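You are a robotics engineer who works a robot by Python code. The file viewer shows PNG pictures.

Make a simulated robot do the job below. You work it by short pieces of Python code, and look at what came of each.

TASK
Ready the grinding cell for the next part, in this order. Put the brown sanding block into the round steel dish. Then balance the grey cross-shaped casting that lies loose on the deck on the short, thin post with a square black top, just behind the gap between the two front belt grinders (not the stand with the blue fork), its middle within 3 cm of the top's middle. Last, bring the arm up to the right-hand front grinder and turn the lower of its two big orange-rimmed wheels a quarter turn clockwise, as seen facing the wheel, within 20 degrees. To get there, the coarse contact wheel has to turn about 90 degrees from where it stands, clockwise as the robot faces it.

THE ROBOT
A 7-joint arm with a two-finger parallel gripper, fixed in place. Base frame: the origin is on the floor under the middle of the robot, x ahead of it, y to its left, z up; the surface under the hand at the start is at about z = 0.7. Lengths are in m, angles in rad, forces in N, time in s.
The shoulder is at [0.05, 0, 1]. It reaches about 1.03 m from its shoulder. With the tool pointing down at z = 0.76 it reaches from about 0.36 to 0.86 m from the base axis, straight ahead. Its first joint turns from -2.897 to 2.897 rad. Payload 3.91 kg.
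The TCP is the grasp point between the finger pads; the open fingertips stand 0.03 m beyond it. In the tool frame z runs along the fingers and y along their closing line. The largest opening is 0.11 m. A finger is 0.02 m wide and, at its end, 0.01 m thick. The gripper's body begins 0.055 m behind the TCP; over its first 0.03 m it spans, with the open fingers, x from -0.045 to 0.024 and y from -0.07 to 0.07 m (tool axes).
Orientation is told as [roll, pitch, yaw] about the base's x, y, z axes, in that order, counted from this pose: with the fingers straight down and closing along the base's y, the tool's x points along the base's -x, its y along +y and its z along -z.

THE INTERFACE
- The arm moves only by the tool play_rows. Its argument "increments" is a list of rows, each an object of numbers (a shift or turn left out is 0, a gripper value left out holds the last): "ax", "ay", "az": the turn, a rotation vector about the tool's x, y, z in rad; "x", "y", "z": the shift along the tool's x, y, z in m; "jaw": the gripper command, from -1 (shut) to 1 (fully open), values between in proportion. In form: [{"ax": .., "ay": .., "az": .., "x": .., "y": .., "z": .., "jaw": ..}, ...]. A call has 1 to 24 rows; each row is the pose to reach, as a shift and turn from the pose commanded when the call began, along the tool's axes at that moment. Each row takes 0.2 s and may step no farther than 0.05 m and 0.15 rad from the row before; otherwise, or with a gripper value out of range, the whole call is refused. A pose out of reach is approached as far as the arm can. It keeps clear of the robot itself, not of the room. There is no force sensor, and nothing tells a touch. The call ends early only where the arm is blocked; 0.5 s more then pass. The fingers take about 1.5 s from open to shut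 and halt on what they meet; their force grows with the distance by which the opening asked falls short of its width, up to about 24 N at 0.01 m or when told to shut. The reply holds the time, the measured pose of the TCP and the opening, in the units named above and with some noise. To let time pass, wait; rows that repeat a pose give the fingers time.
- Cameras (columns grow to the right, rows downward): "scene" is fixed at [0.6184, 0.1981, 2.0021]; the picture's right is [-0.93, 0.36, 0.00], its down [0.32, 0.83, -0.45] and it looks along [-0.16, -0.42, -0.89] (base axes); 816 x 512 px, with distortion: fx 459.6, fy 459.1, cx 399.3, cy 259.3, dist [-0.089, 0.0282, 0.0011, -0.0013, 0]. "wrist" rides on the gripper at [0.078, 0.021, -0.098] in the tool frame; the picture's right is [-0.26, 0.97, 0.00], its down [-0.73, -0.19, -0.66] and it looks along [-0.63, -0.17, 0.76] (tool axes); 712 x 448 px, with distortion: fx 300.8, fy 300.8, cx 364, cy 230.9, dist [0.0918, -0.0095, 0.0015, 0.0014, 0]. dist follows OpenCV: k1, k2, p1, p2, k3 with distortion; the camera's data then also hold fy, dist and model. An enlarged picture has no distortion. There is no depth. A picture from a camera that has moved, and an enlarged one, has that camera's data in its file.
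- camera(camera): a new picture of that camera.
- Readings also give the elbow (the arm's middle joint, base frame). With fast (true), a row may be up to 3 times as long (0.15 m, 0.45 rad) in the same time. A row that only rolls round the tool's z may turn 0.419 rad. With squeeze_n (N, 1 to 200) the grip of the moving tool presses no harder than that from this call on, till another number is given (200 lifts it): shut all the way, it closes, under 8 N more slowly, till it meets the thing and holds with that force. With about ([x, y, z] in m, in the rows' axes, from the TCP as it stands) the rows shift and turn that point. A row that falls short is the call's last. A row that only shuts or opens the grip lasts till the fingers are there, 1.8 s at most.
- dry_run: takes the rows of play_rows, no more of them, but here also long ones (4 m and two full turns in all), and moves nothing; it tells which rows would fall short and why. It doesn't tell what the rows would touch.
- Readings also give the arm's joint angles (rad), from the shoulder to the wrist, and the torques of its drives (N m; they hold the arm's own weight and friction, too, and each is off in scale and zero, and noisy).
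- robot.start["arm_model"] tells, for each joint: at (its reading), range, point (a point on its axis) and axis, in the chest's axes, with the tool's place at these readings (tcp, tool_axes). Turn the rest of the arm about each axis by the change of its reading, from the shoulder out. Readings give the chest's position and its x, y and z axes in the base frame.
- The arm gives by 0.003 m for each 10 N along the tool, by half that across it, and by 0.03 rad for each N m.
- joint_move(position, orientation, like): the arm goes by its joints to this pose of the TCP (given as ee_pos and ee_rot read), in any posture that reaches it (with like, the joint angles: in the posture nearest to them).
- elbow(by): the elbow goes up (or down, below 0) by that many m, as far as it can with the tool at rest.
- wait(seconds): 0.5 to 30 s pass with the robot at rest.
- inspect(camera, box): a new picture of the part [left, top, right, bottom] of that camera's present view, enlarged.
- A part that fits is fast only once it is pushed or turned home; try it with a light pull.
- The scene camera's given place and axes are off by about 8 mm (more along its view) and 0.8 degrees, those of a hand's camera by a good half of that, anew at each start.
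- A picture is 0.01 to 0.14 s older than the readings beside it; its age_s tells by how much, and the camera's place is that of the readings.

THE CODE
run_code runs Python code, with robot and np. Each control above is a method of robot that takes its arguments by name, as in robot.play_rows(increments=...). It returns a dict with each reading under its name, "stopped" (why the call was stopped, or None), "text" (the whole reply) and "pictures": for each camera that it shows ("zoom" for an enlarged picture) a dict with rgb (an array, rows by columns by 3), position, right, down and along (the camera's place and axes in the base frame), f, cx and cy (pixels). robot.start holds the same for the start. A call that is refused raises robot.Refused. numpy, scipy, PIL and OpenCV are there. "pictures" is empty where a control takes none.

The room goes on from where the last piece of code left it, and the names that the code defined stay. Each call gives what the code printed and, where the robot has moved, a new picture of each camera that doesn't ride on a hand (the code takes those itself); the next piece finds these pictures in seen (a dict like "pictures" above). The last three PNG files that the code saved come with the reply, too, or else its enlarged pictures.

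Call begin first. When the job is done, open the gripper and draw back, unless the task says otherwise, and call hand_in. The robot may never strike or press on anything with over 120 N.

Request:
begin()

```text
The code runs in /workdir/runs/start0.
time: 0.0
ee_pos: [0.312, -0.1987, 1.3797]
ee_rot: [0.0, 0.0, -0.001]
width: 0.1099
joint angles: [0.606, -0.185, -0.033, 1.429, -0.007, 1.897, -0.641]
joint torques: [-0.05, -4.38, 0.16, -10.64, 0.04, -0.01, 0.04]
elbow: [0.0173, 0.0216, 1.4197]
chest position: [0.0001, 0.0001, 1.0011]
chest axes: [[1.0, 0.0, 0.0], [0.0, 1.0, 0.0], [0.0, 0.0, 1.0]]
at 0 s; pictures: scene
```

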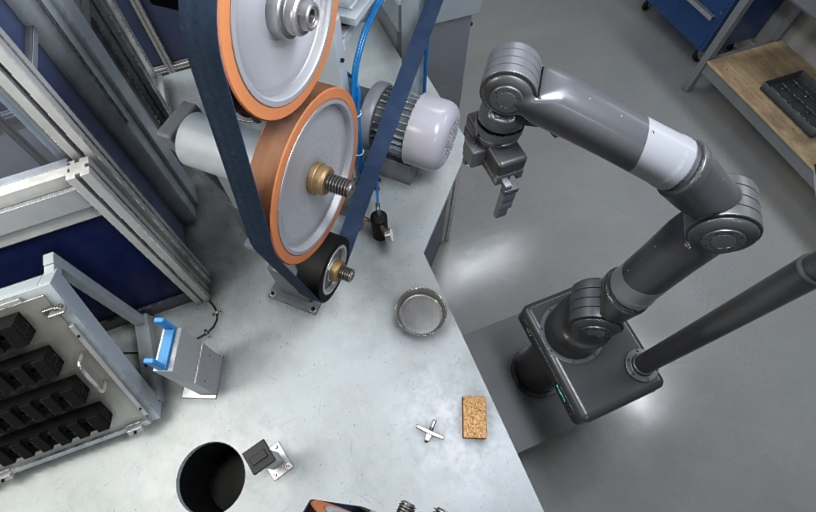

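```python
print({k:v for k,v in robot.start.items() if k not in('pictures',)})
print({k:v for k,v in robot.start['pictures']['scene'].items() if k!='rgb'})
r=robot.camera(camera='wrist')
print(r['text'])
w=r['pictures']['wrist']
print({k:v for k,v in w.items() if k!='rgb'})
from PIL import Image
Image.fromarray(w['rgb']).save('w0.png')
r=robot.inspect(camera='scene',box=[380,270,520,460])
Image.fromarray(r['pictures']['zoom']['rgb']).save('z0.png')
print({k:v for k,v in r['pictures']['zoom'].items() if k!='rgb'},r['pictures']['zoom']['rgb'].shape)
r=robot.inspect(camera='scene',box=[160,0,470,330])
Image.fromarray(r['pictures']['zoom']['rgb']).save('z1.png')
```

```text
{'stopped': None, 'text': 'time: 0.0\nee_pos: [0.312, -0.1987, 1.3797]\nee_rot: [0.0, 0.0, -0.001]\nwidth: 0.1099\njoint angles: [0.606, -0.185, -0.033, 1.429, -0.007, 1.897, -0.641]\njoint torques: [-0.05, -4.38, 0.16, -10.64, 0.04, -0.01, 0.04]\nelbow: [0.0173, 0.0216, 1.4197]\nchest position: [0.0001, 0.0001, 1.0011]\nchest axes: [[1.0, 0.0, 0.0], [0.0, 1.0, 0.0], [0.0, 0.0, 1.0]]', 'time': 0.0, 'ee_pos': [0.312, -0.1987, 1.3797], 'ee_rot': [0.0, 0.0, -0.001], 'width': 0.1099, 'joint angles': [0.606, -0.185, -0.033, 1.429, -0.007, 1.897, -0.641], 'joint torques': [-0.05, -4.38, 0.16, -10.64, 0.04, -0.01, 0.04], 'elbow': [0.0173, 0.0216, 1.4197], 'chest position': [0.0001, 0.0001, 1.0011], 'chest axes': [[1.0, 0.0, 0.0], [0.0, 1.0, 0.0], [0.0, 0.0, 1.0]], 'arm_model': {'at': [0.60511, -0.18431, -0.03334, 1.42908, -0.00646, 1.89682, -0.64036], 'range': [[-2.86234, 2.86234], [-1.46608, 2.05949], [-2.56563, 2.56563], [0.03491, 2.56563], [-2.86234, 2.86234], [-2.00713, 2.00713], [-3.00197, 3.00197]], 'point': [[0.05, 0.0, -0.1798], [0.05, 0.0, 0.0002], [0.031, 0.0131, 0.1241], [0.0179, 0.0206, 0.4204], [0.1048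, -0.0445, 0.4989], [0.3115, -0.1984, 0.586], [0.3115, -0.1984, 0.516]], 'axis': [[0.0, 0.0, -1.0], [0.5689, 0.8224, 0.0], [-0.1507, 0.1042, 0.9831], [0.5956, 0.8033, 0.0061], [0.7598, -0.5658, 0.3202], [0.5973, 0.802, 0.0], [-0.0001, 0.0, -1.0]], 'slides': [False, False, False, False, False, False, False], 'tcp': [0.3115, -0.1984, 0.381], 'tool_axes': [[-1.0, -0.0003, 0.0001], [-0.0003, 1.0, 0.0], [-0.0001, 0.0, -1.0]]}}
{'position': array([0.6184, 0.1981, 2.0021]), 'right': array([-0.9324,  0.3615,  0.    ]), 'down': array([ 0.3221,  0.8306, -0.4542]), 'along': array([-0.1642, -0.4235, -0.8909]), 'f': 459.6, 'cx': 399.3, 'cy': 259.3, 'fy': 459.1, 'dist': array([-0.089 ,  0.0282,  0.0011, -0.0013,  0.    ]), 'model': 'radial', 'age_s': 0.038}
taken
{'position': array([ 0.234 , -0.1777,  1.4777]), 'right': array([ 2.568e-01,  9.665e-01, -2.000e-04]), 'down': array([ 0.7288, -0.1936,  0.6568]), 'along': array([ 0.6348, -0.1689, -0.7541]), 'f': 300.8, 'cx': 364.0, 'cy': 230.9, 'fy': 300.8, 'dist': array([ 0.0918, -0.0095,  0.0015,  0.0014,  0.    ]), 'model': 'radial', 'age_s': 0.049}
{'position': array([0.6184, 0.1981, 2.0021]), 'right': array([-0.9324,  0.3615,  0.    ]), 'down': array([ 0.3221,  0.8306, -0.4542]), 'along': array([-0.1642, -0.4235, -0.8909]), 'f': 1204.6, 'cx': 271.6, 'cy': -28.1, 'age_s': 0.038} (510, 816, 3)
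at 0 s; pictures: w0.png, z0.png, z1.png
```

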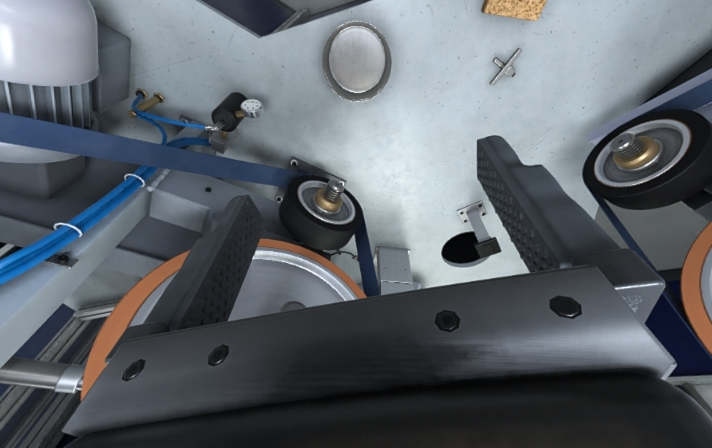

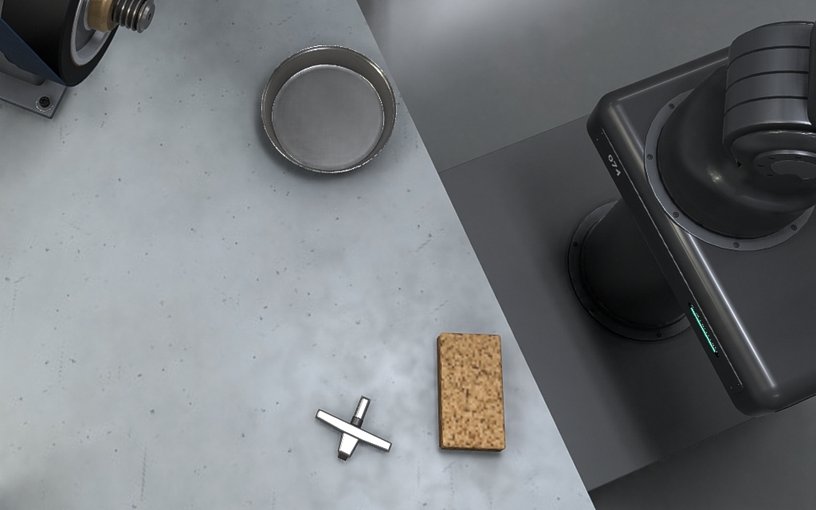

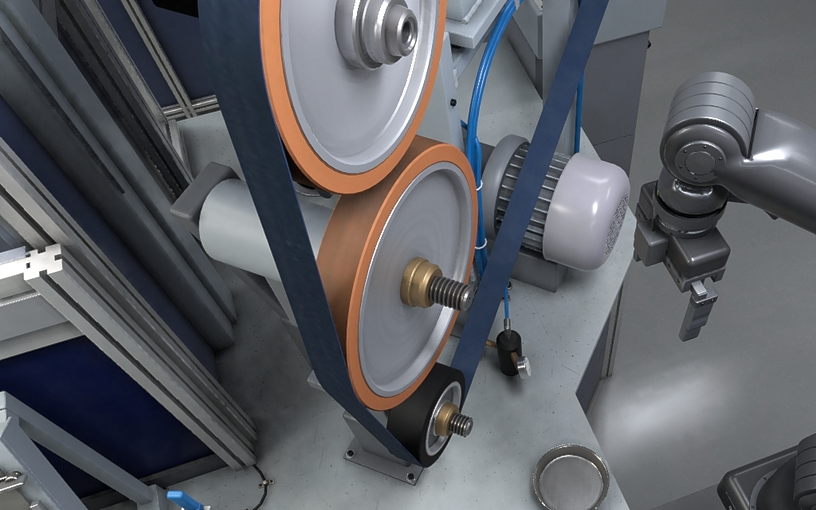

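```python
import cv2
from scipy.spatial.transform import Rotation as Rot
np.set_printoptions(precision=4,suppress=True)
def Kof(p): return np.array([[p['f'],0,p['cx']],[0,p.get('fy',p['f']),p['cy']],[0,0,1.]])
def Rof(p): return np.array([p['right'],p['down'],p['along']]).T
def ray(p,uv):
    d=np.array(p.get('dist',np.zeros(5)),float)
    n=cv2.undistortPointsIter(np.array([[uv]],float),Kof(p),d,None,None,(3,100,1e-10))[0,0]
    v=Rof(p)@np.array([n[0],n[1],1.]); return np.array(p['position'],float),v/np.linalg.norm(v)
def onz(p,uv,z):
    o,v=ray(p,uv); return o+v*(z-o[2])/v[2]
def proj(p,X):
    X=np.atleast_2d(np.array(X,float)); c=(X-np.array(p['position']))@Rof(p)
    d=np.array(p.get('dist',np.zeros(5)),float)
    return cv2.projectPoints(c,np.zeros(3),np.zeros(3),Kof(p),d)[0][:,0]
def tri(*obs):
    A=np.zeros((3,3));b=np.zeros(3);rs=[]
    for p,uv in obs:
        o,v=ray(p,uv);M=np.eye(3)-np.outer(v,v);A+=M;b+=M@o;rs.append((o,M))
    X=np.linalg.solve(A,b)
    return X,[round(float(np.linalg.norm(M@(X-o))),4) for o,M in rs]
S0=robot.start['pictures']['scene']; W0=w
print('dish',tri((S0,(421,312)),(W0,(357,60))))
print('cross',tri((S0,(430,432)),(W0,(506,66))))
print('post top',tri((S0,(259,457)),(W0,(488,248))))
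print('post base',tri((S0,(279,461)),(W0,(472,212))))
print('small wheel axle',tri((S0,(350,274)),(W0,(337,186))))
print('gauge',tri((S0,(389,235)),(W0,(252,107))))
print('block',onz(S0,(474,417),0.73))
print('corner', tri((S0,(463,396)),(W0,(483,12))))
def save(p,name,s=1):
    im=Image.fromarray(p['rgb'])
    if s!=1: im=im.resize((int(im.width*s),int(im.height*s)),Image.LANCZOS)
    im.save(name)
def zoom(cam,box,name=None):
    p=robot.inspect(camera=cam,box=list(box))['pictures']['zoom']
    if name: save(p,name)
    return p
zoom('scene',[410,385,500,450],'z0.png');zoom('scene',[170,400,330,500],'z1.png');zoom('wrist',[420,0,570,100],'z2.png');
```

```text
dish (array([ 0.3859, -0.2317,  0.7098]), [0.0043, 0.0043])
cross (array([0.493 , 0.0918, 0.6896]), [0.0057, 0.0057])
post top (array([0.904 , 0.0119, 0.8559]), [0.0075, 0.0075])
post base (array([0.8971, 0.013 , 0.6952]), [0.0099, 0.0099])
small wheel axle (array([ 0.5555, -0.3204,  0.9308]), [0.0029, 0.0029])
gauge (array([ 0.397 , -0.4665,  0.801 ]), [0.0051, 0.0051])
block [0.3687 0.1068 0.73  ]
corner (array([0.3736, 0.0372, 0.7044]), [0.0074, 0.0074])
at 0 s; pictures: z0.png, z1.png, z2.png
```

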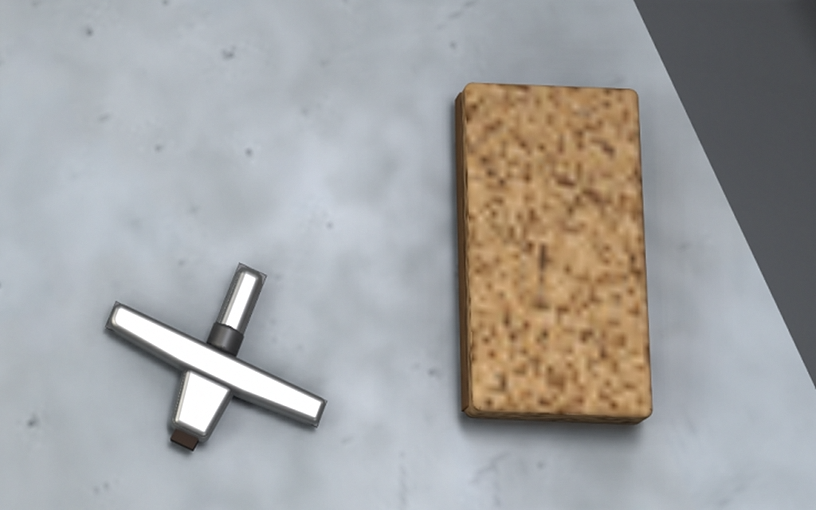

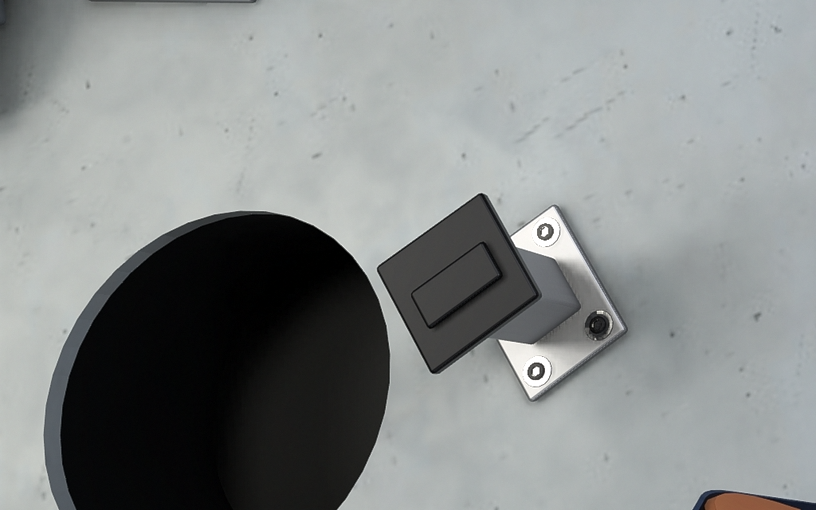

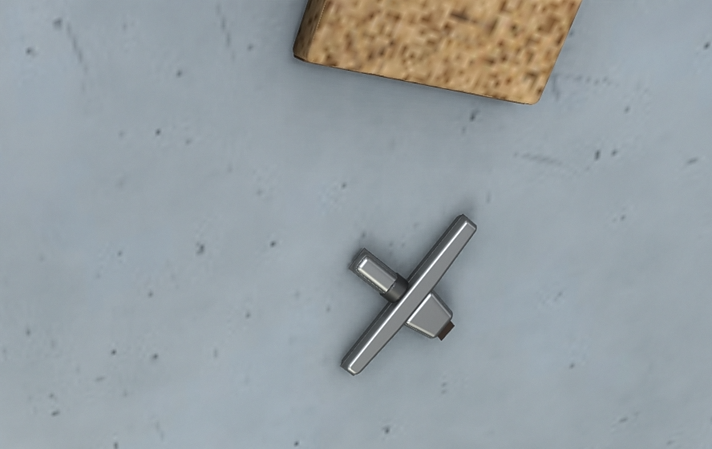

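```python
R0=np.diag([-1.,1,-1])
def rpy2R(r): return Rot.from_euler('xyz',r).as_matrix()@R0
def R2rpy(R): return Rot.from_matrix(R@R0.T).as_euler('xyz')
class St: pass
st=St(); st.last=robot.start; st.p=np.array(robot.start['ee_pos']); st.R=rpy2R(robot.start['ee_rot'])
def upd(r,show=True):
    st.last=r
    if show: print('t',r['time'],'pos',r['ee_pos'],'rot',r['ee_rot'],'w',r['width'],'stopped',r['stopped'],'\n  q',r['joint angles'],'tq',r['joint torques'],'elb',r['elbow'])
def meas(): return np.array(st.last['ee_pos']),rpy2R(st.last['ee_rot'])
def mkrows(poses,jaw=None):
    rows=[]
    for p,R in poses:
        d=st.R.T@(p-st.p); a=Rot.from_matrix(st.R.T@R).as_rotvec()
        row=dict(x=float(d[0]),y=float(d[1]),z=float(d[2]),ax=float(a[0]),ay=float(a[1]),az=float(a[2]))
        if jaw is not None: row['jaw']=float(jaw)
        rows.append(row)
    return rows
def interp(p0,R0_,p,R,step=0.035,astep=0.11):
    a=Rot.from_matrix(R0_.T@R).as_rotvec()
    n=int(max(1,np.ceil(np.linalg.norm(p-p0)/step),np.ceil(np.linalg.norm(a)/astep)))
    return [(p0+(p-p0)*i/n,R0_@Rot.from_rotvec(a*i/n).as_matrix()) for i in range(1,n+1)]
def play(poses,jaw=None,show=True,**kw):
    for i in range(0,len(poses),24):
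        ch=poses[i:i+24]
        r=robot.play_rows(increments=mkrows(ch,jaw),**kw)
        st.p,st.R=ch[-1]
        upd(r,show and (i+24>=len(poses) or r['stopped'] is not None))
        mp,mR=meas()
        if r['stopped'] or np.linalg.norm(mp-st.p)>0.01:
            print('!!!',r['text']); st.p,st.R=mp,mR
            raise RuntimeError('move fell short')
    return r
def asR(R):
    if R is None: return st.R
    R=np.array(R,float)
    return rpy2R(R) if R.shape==(3,) else R
def move(p=None,R=None,step=0.035,astep=0.11,jaw=None,show=True,**kw):
    p=st.p if p is None else np.array(p,float)
    return play(interp(st.p,st.R,p,asR(R),step,astep),jaw,show,**kw)
def dry(*wps):
    poses=[(np.array(p,float),asR(R)) for p,R in wps]
    r=robot.dry_run(increments=mkrows(poses)); print(r['text']); return r
def grip(j,**kw):
    r=robot.play_rows(increments=[{'jaw':float(j)}],**kw); upd(r); return r
def jw(wd): return wd/0.11*2-1
def wrist(name=None,s=1):
    p=robot.camera(camera='wrist')['pictures']['wrist']
    if name: save(p,name,s)
    return p
dry(([0.33,0.0,1.2],[0,0,0]),([0.38,0.0,1.0],[0,0,0]))
move([0.33,0.0,1.25],[0,0,0])
W1=wrist('w0.png',1.5)
```

```text
every row is in reach
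t 1.9 pos [0.3287, -0.002, 1.2512] rot [-0.002, 0.0, -0.001] w 0.1099 stopped None 
  q [0.426, -0.407, 0.271, 1.925, 0.105, 1.609, -0.173] tq [-0.09, -1.14, -1.21, -11.44, 0.12, -0.05, 0.02] elb [-0.066, 0.0637, 1.4003]
at 2 s; pictures: scene, w0.png
```

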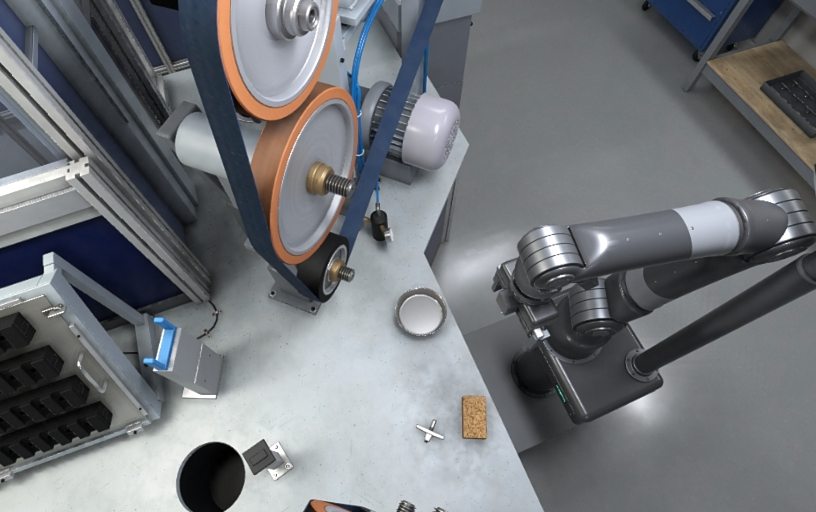

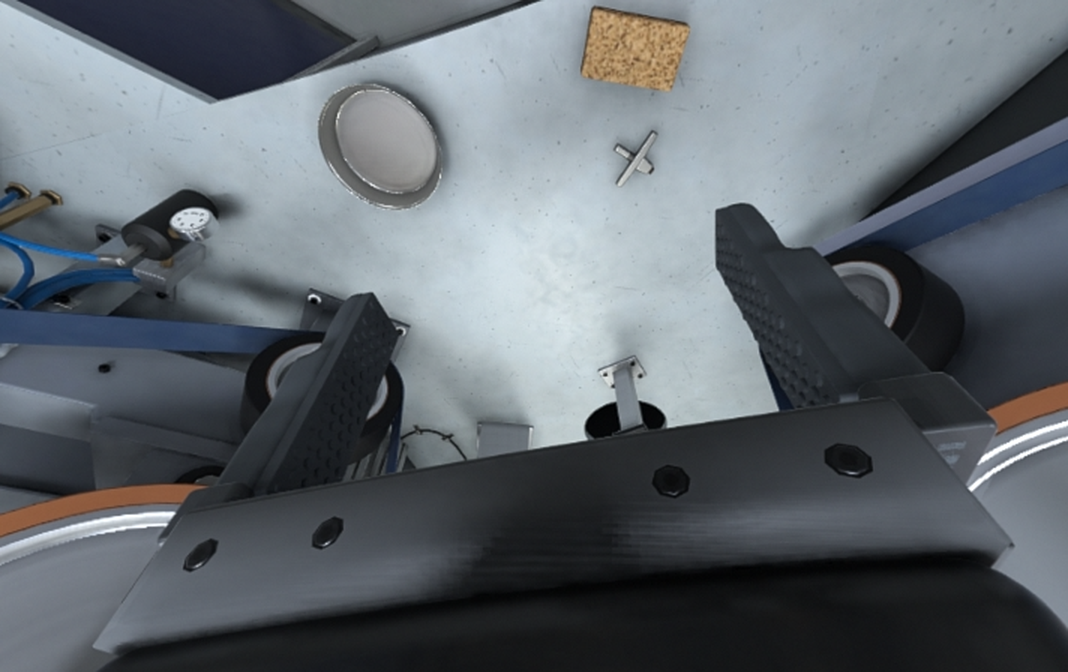

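```python
dry(([0.42,0.0,1.25],[0,-0.8,0]))
move([0.42,0.0,1.25],[0,-0.8,0])
W2=wrist('w0.png',1.5)
```

```text
every row is in reach
t 4.0 pos [0.4184, -0.0013, 1.2521] rot [-0.003, -0.799, 0.002] w 0.1099 stopped None 
  q [0.312, -0.548, 0.175, 2.168, 0.267, 0.731, -0.251] tq [-0.79, 0.7, -1.3, -12.5, 0.24, -0.92, 0.02] elb [-0.1238, 0.0639, 1.378]
at 4 s; pictures: scene, w0.png
```

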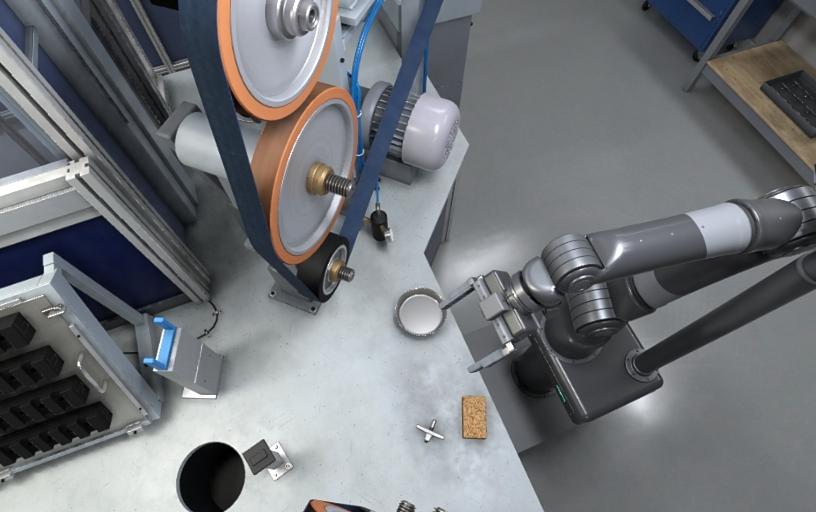

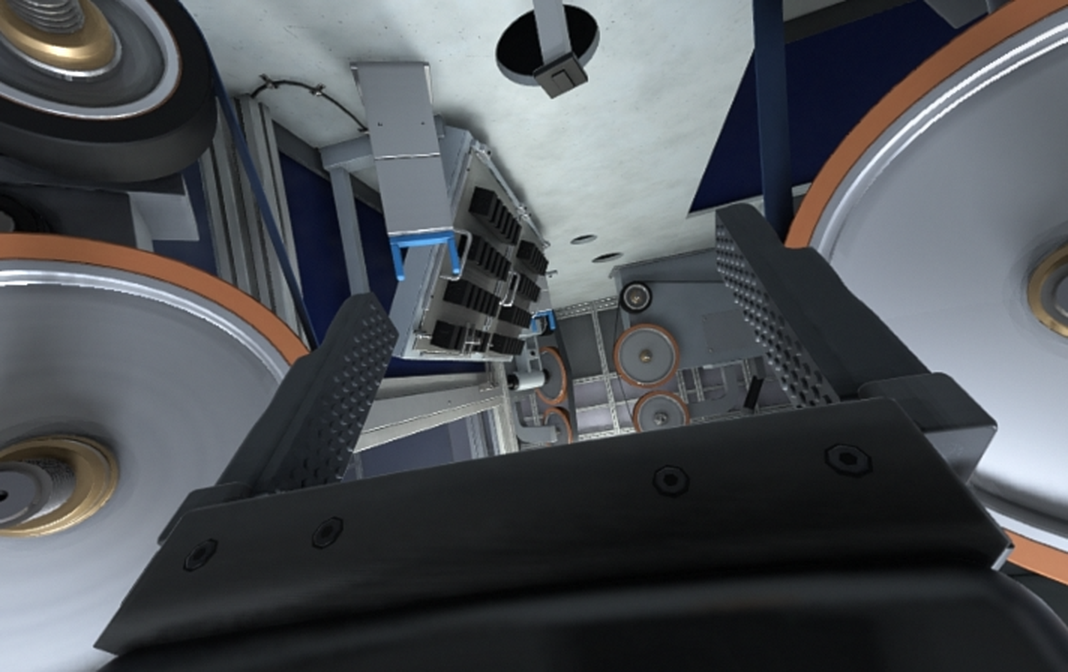

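```python
dry(([0.35,-0.1,1.25],[0,-0.9,-0.8]))
move([0.35,-0.1,1.25],[0,-0.9,-0.8])
W3=wrist('w0.png',1.5)
```

```text
every row is in reach
t 7.4 pos [0.3505, -0.0993, 1.2512] rot [0.009, -0.903, -0.803] w 0.1099 stopped None 
  q [0.278, -0.644, 0.178, 2.26, -0.574, 0.857, 0.935] tq [-0.51, 1.85, -1.02, -12.13, -0.54, -0.56, 0.01] elb [-0.161, 0.065, 1.3589]
at 7 s; pictures: scene, w0.png
```

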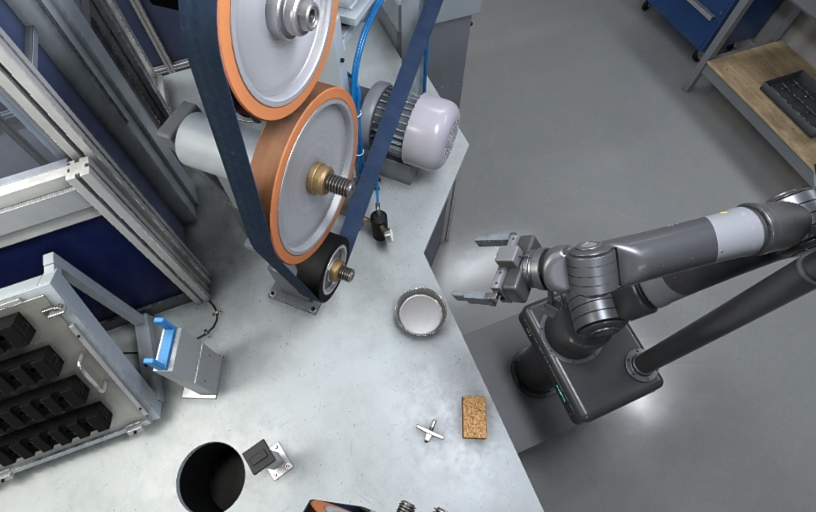

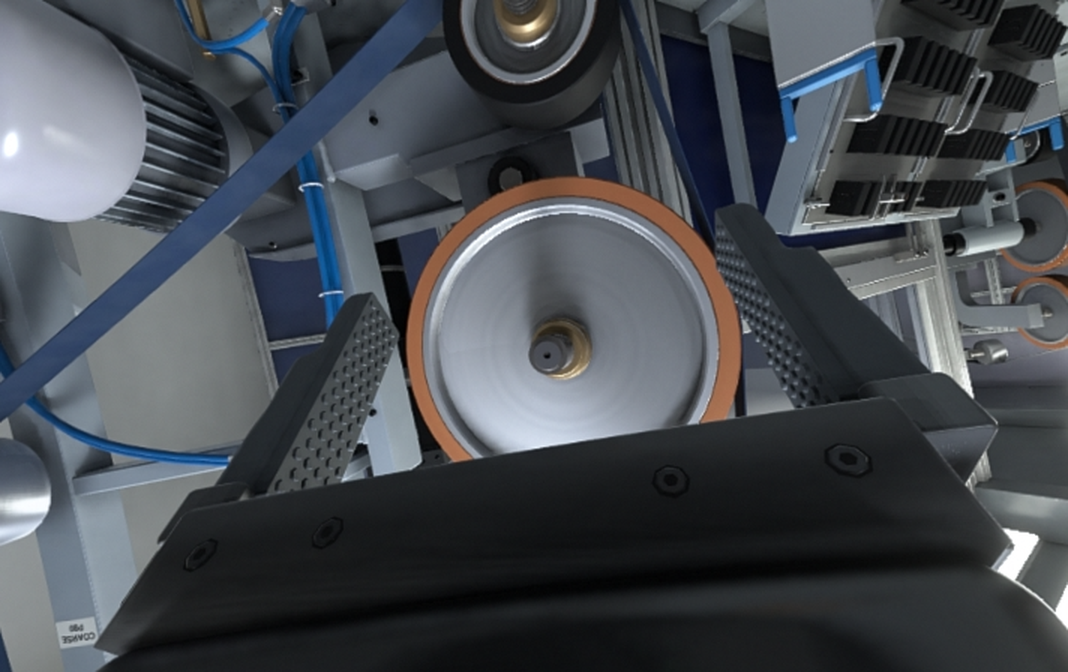

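```python
Z3=zoom('wrist',[250,105,510,320],'z0.png')
Z3b=zoom('wrist',[335,200,410,265],'z1.png')
ZS=zoom('scene',[290,150,370,210],'z2.png')
print('axle tip',tri((S0,(352,189)),(W3,(548/1.5,355/1.5)),(W2,(3/1.5,496/1.5))))
print('axle tip',tri((W3,(548/1.5,355/1.5)),(W2,(3/1.5,496/1.5))))
```

```text
axle tip (array([ 0.5119, -0.3293,  1.2684]), [0.002, 0.0025, 0.001])
axle tip (array([ 0.5375, -0.3701,  1.2704]), [0.0007, 0.0007])
at 7 s; pictures: z0.png, z1.png, z2.png
```

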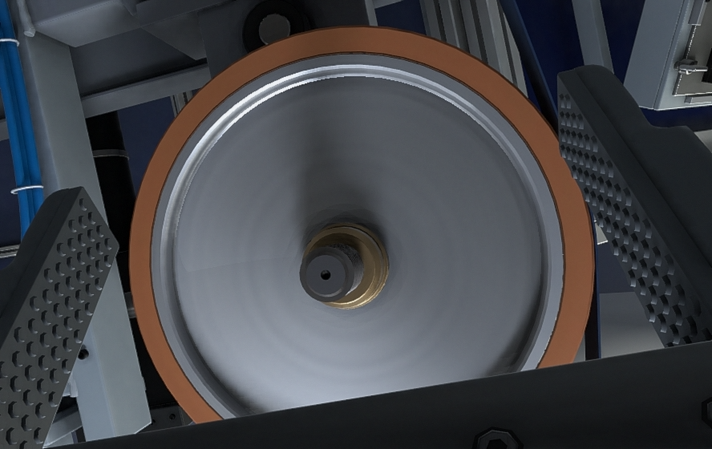

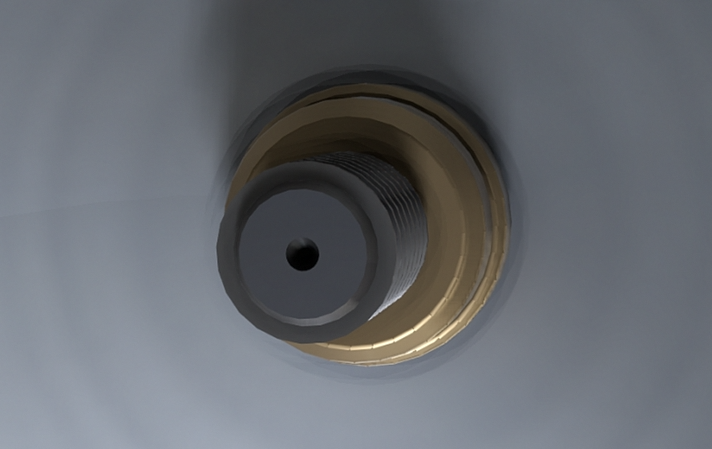

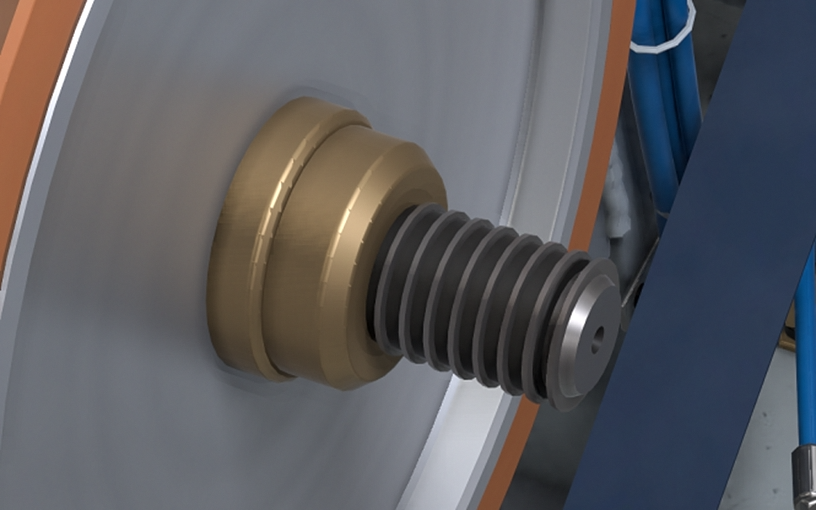

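```python
dry(([0.35,0.08,1.2],[0,-0.7,0.5]))
move([0.35,0.08,1.2],[0,-0.7,0.5])
W4=wrist('w0.png',1.5)
```

```text
every row is in reach
t 10.4 pos [0.3497, 0.0815, 1.1994] rot [0.001, -0.704, 0.5] w 0.1099 stopped None 
  q [-0.698, -0.695, -0.293, 2.318, -0.173, 0.798, -0.023] tq [0.44, 3.01, 1.8, -12.28, 0.05, -0.84, 0.06] elb [-0.131, -0.1653, 1.3468]
at 10 s; pictures: scene, w0.png
```

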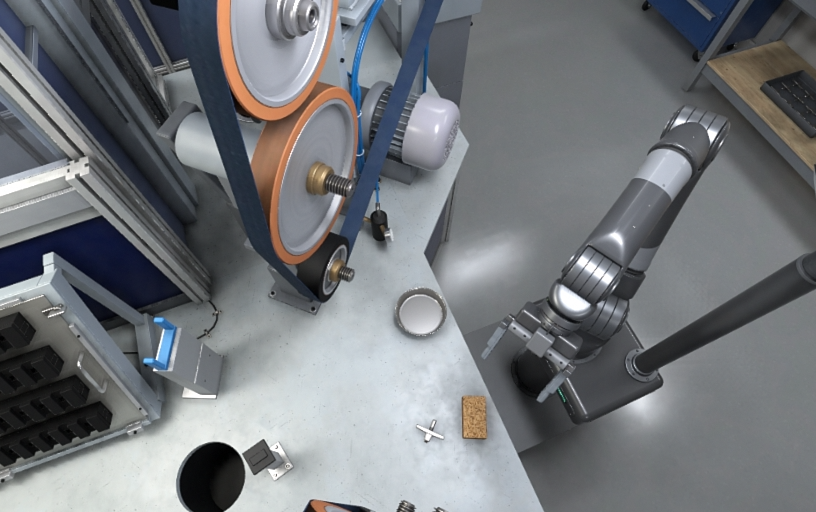

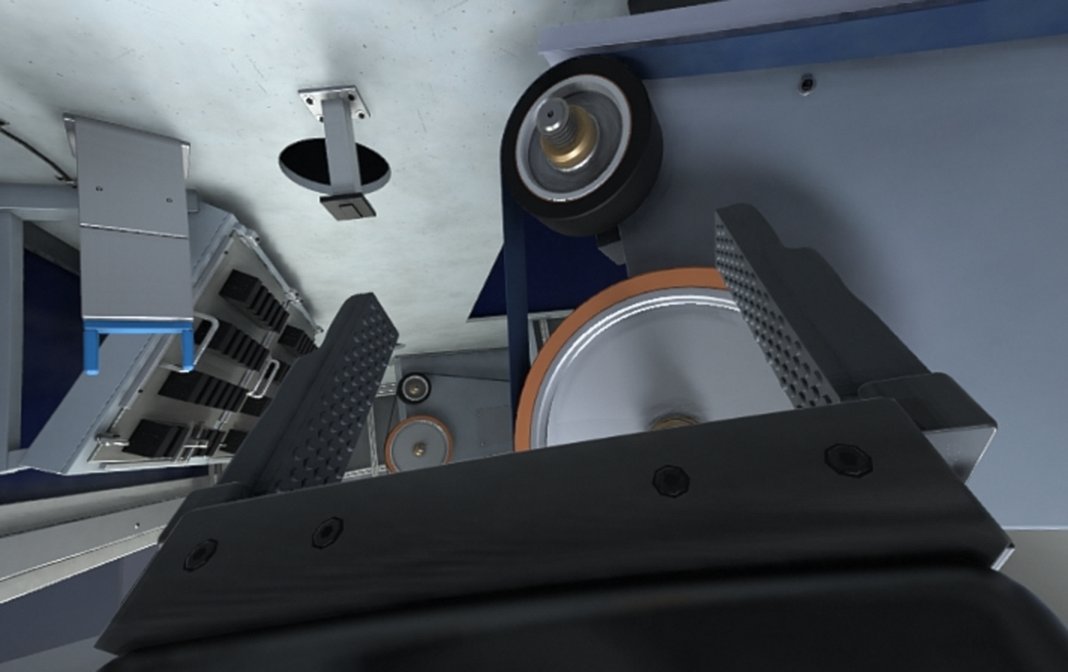

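```python
print('L small axle',tri((W4,(551/1.5,114/1.5)),(W0,(621,143))))
print('post top',tri((W4,(348/1.5,207/1.5)),(W0,(488,248)),(W2,(561/1.5,76/1.5)),(S0,(259,457))))
dry(([0.36,0.05,1.0],[0,0.3,0]),([0.36,0.05,0.92],[0,0.3,0]))
move([0.38,0.05,1.1],[0,0,0])
move([0.36,0.05,0.95],[0,0.2,0])
W5=wrist('w0.png',1.5)
```

```text
L small axle (array([0.6171, 0.2177, 0.9175]), [0.0002, 0.0002])
post top (array([0.9008, 0.0074, 0.8627]), [0.0056, 0.0035, 0.0034, 0.0123])
every row is in reach
t 12.3 pos [0.3811, 0.0513, 1.101] rot [-0.001, -0.003, -0.001] w 0.1099 stopped None 
  q [-0.557, -0.234, -0.344, 2.171, -0.086, 1.19, 0.255] tq [-0.07, -3.66, 1.07, -10.98, 0.01, 0.0, 0.04] elb [0.0058, -0.0464, 1.4155]
t 13.9 pos [0.3602, 0.0478, 0.9517] rot [-0.002, 0.197, 0.002] w 0.1099 stopped None 
  q [-0.522, 0.033, -0.389, 2.361, 0.045, 0.946, 0.099] tq [-0.46, -6.94, -0.05, -8.15, 0.0, 0.23, 0.05] elb [0.1015, 0.0079, 1.4182]
at 14 s; pictures: scene, w0.png
```

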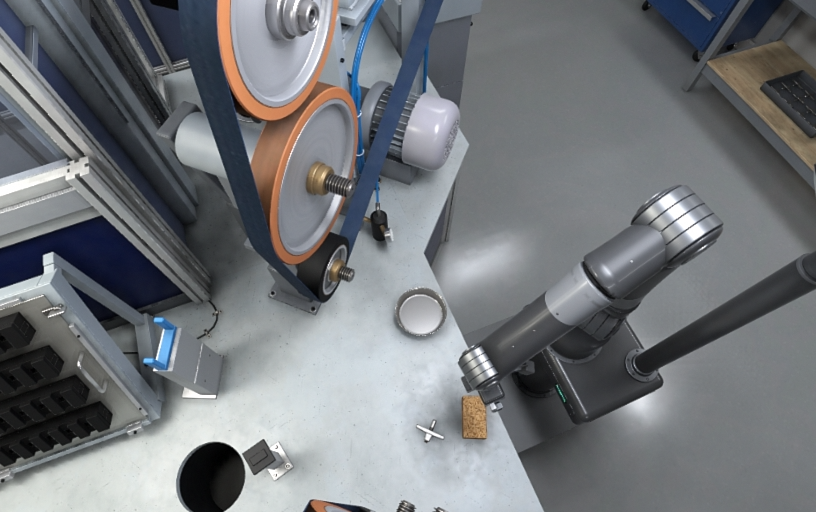

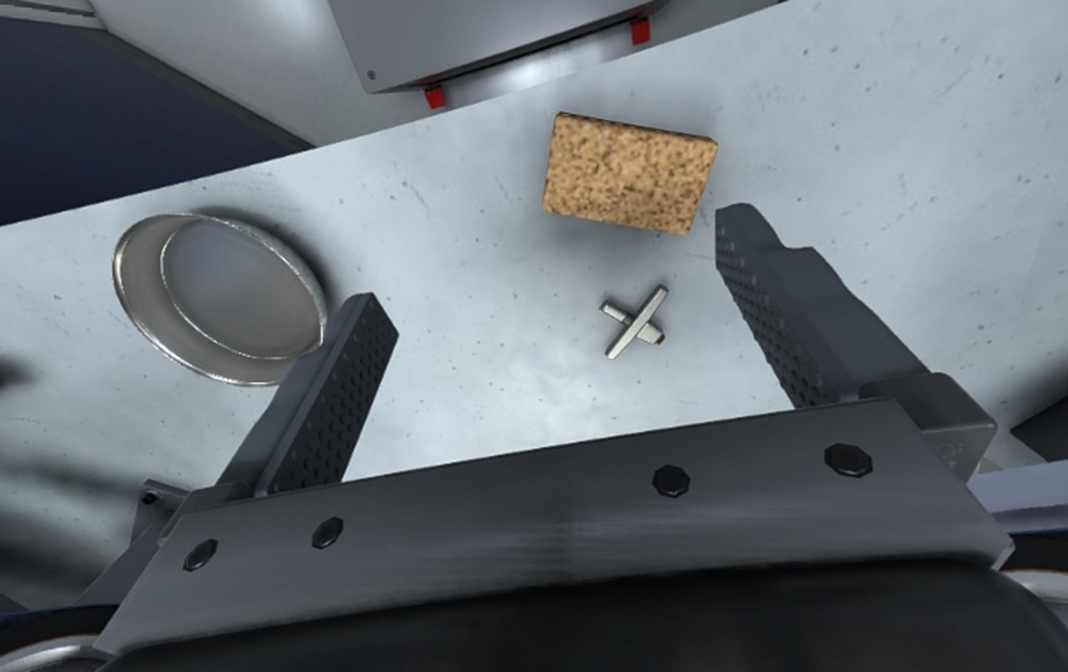

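```python
views=[]
def shot(name=None,s=1):
    p=wrist(name,s); p['tcp']=meas(); views.append(p); return p
W5['tcp']=meas(); views.append(W5)
def zoomat(X,half=40,name=None,cam='wrist',p=None):
    p=p or (wrist() if cam=='wrist' else S0)
    u,v=proj(p,X)[0]
    Wd,H=(712,448) if cam=='wrist' else (816,512)
    hw=half*Wd/H
    l=min(max(u-hw,0),Wd-2*hw); t=min(max(v-half,0),H-2*half)
    return zoom(cam,[int(l),int(t),int(l+2*hw),int(t+2*half)],name)
C5=zoomat([0.485,0.09,0.705],38,'z0.png')
move([0.40,0.0,0.93],[0,0.15,0.7]); W6=shot('w0.png',1.5)
move([0.40,0.05,0.88],[0,0.0,1.2]); W7=shot('w1.png',1.5)
```

```text
t 15.6 pos [0.3991, 0.0006, 0.9301] rot [0.007, 0.148, 0.707] w 0.1099 stopped None 
  q [-0.419, 0.12, -0.389, 2.328, -0.058, 0.822, -0.635] tq [-0.35, -8.27, -0.32, -8.42, -0.04, 0.09, 0.1] elb [0.1335, 0.0231, 1.4127]
t 17.0 pos [0.3995, 0.0499, 0.8789] rot [-0.001, 0.002, 1.203] w 0.1099 stopped None 
  q [-0.435, 0.187, -0.311, 2.421, 0.105, 0.546, -1.164] tq [0.4, -9.09, -0.09, -6.81, 0.1, -0.08, 0.03] elb [0.1559, 0.0392, 1.4035]
at 17 s; pictures: scene, z0.png, w0.png, w1.png
```

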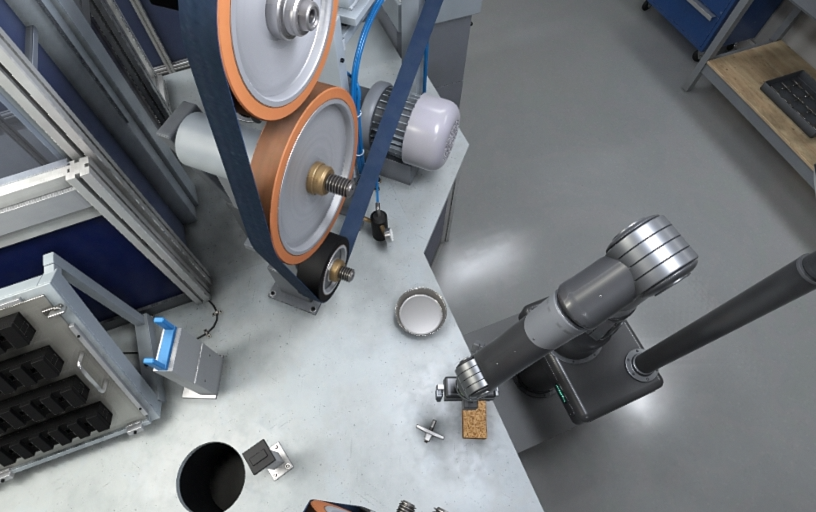

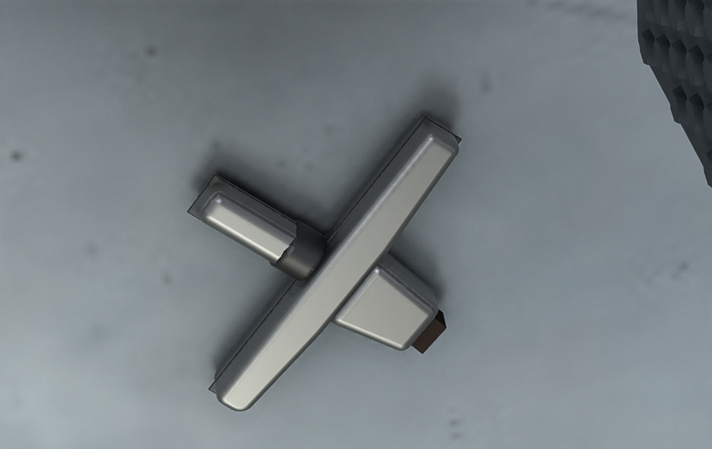

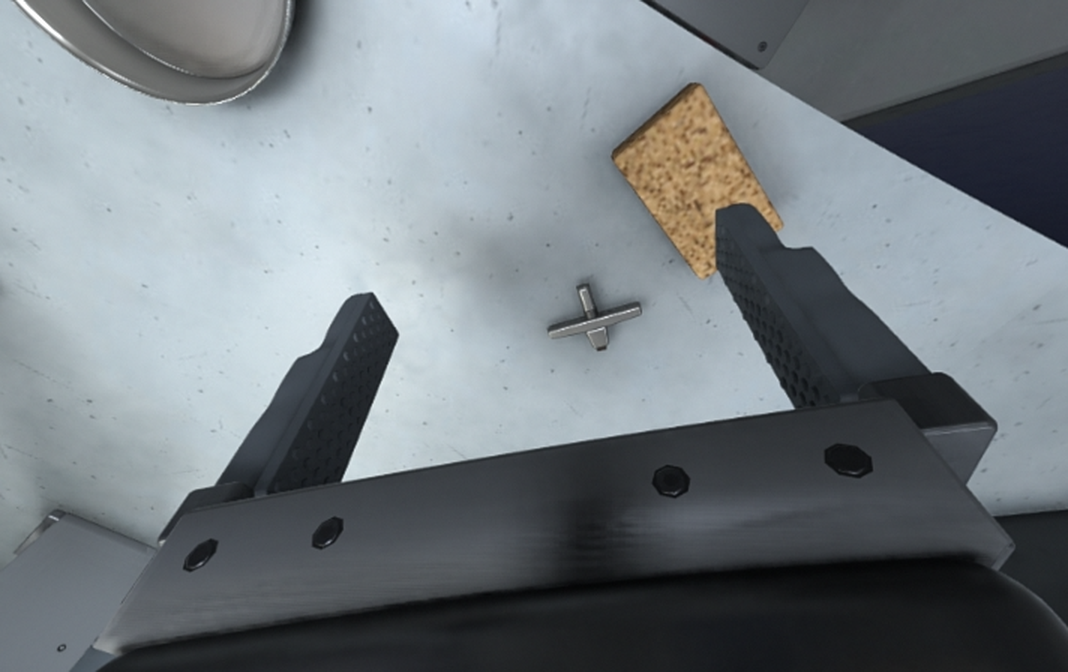

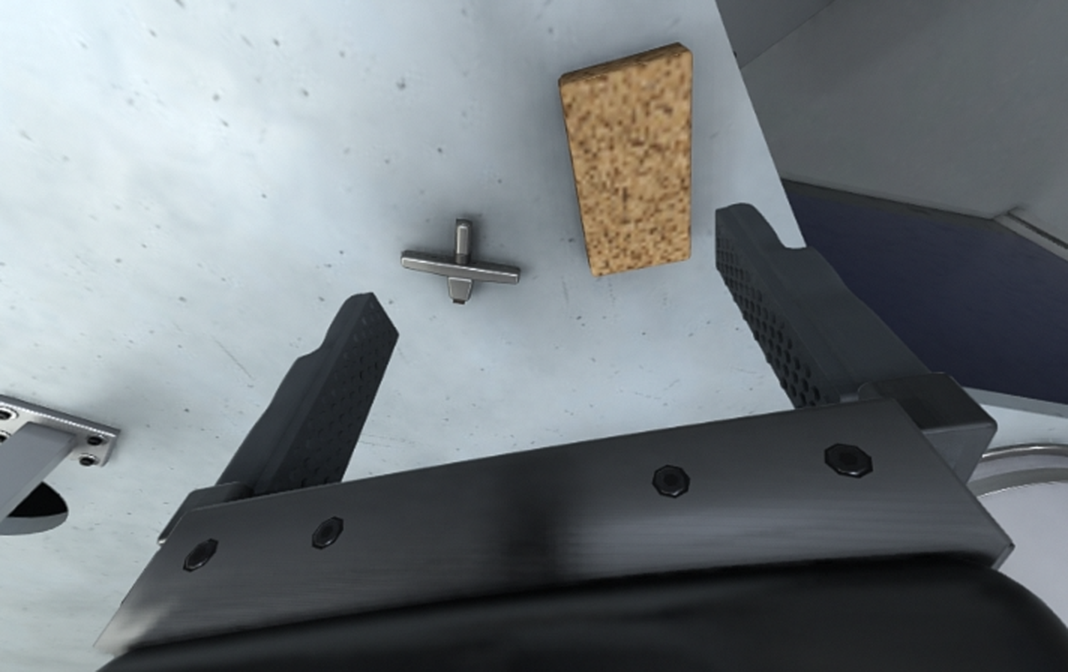

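```python
C7=zoomat([0.485,0.09,0.705],38,'z0.png')
move([0.44,0.02,0.85],[0,0.1,0.3]); W8=shot()
C8=zoomat([0.485,0.09,0.705],45,'z1.png')
move([0.44,0.06,0.88],[0,0.1,-0.6]); W9=shot()
C9=zoomat([0.485,0.09,0.705],40)
# static mask of the gripper in the open state
gm=np.ones((448,712),np.uint8)
poly=np.array([(0,672),(60,660),(150,520),(215,470),(285,350),(345,285),(378,285),(405,335),(352,478),(790,400),(708,265),(710,200),(755,197),(790,240),(820,243),(935,365),(1005,420),(1068,430),(1068,672)])/1.5
cv2.fillPoly(gm,[poly.astype(np.int32)],0)
def ortho(p,z,x0,x1,y0,y1,res,mask=None):
    xs=np.arange(x1,x0,-res); ys=np.arange(y1,y0,-res)
    X,Y=np.meshgrid(xs,ys,indexing='ij')
    P=np.stack([X.ravel(),Y.ravel(),np.full(X.size,z)],1)
    c=(P-np.array(p['position']))@Rof(p)
    x=c[:,0]/c[:,2];y=c[:,1]/c[:,2];r2=x*x+y*y
    k1,k2,p1,p2,k3=np.array(p.get('dist',np.zeros(5)),float)
    f=1+k1*r2+k2*r2*r2
    u=p['f']*(x*f+2*p1*x*y+p2*(r2+2*x*x))+p['cx']; v=p.get('fy',p['f'])*(y*f+p1*(r2+2*y*y)+2*p2*x*y)+p['cy']
    bad=(c[:,2]<0.01)|(r2>3); u[bad]=-10;v[bad]=-10
    u=u.reshape(X.shape).astype(np.float32);v=v.reshape(X.shape).astype(np.float32)
    im=cv2.remap(p['rgb'],u,v,cv2.INTER_CUBIC)
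    m=cv2.remap(mask if mask is not None else np.ones(p['rgb'].shape[:2],np.uint8),u,v,cv2.INTER_NEAREST)
    return im,m,xs,ys
ims=[ortho(p,0.70,0.3,0.75,-0.2,0.25,0.001,gm) for p in views]
row=[i[0]*i[1][...,None] for i in ims]+[ortho(S0,0.70,0.3,0.75,-0.2,0.25,0.001)[0]]
Image.fromarray(np.vstack([np.hstack(row[:3]),np.hstack(row[3:6])])).save('o.png')
```

```text
t 19.2 pos [0.4384, 0.02, 0.851] rot [-0.004, 0.099, 0.295] w 0.1099 stopped None 
  q [-0.482, 0.377, -0.466, 2.285, 0.234, 0.627, -0.457] tq [0.32, -11.62, -1.48, -6.23, 0.07, 0.01, -0.03] elb [0.2218, 0.0703, 1.3779]
t 21.4 pos [0.4393, 0.0621, 0.8807] rot [-0.002, 0.096, -0.601] w 0.1099 stopped None 
  q [-0.707, 0.333, -0.654, 2.272, 0.401, 0.719, 0.356] tq [0.29, -10.21, -1.93, -7.21, 0.15, 0.05, -0.01] elb [0.1959, 0.0883, 1.3878]
at 21 s; pictures: scene, z0.png, z1.png, o.png
```

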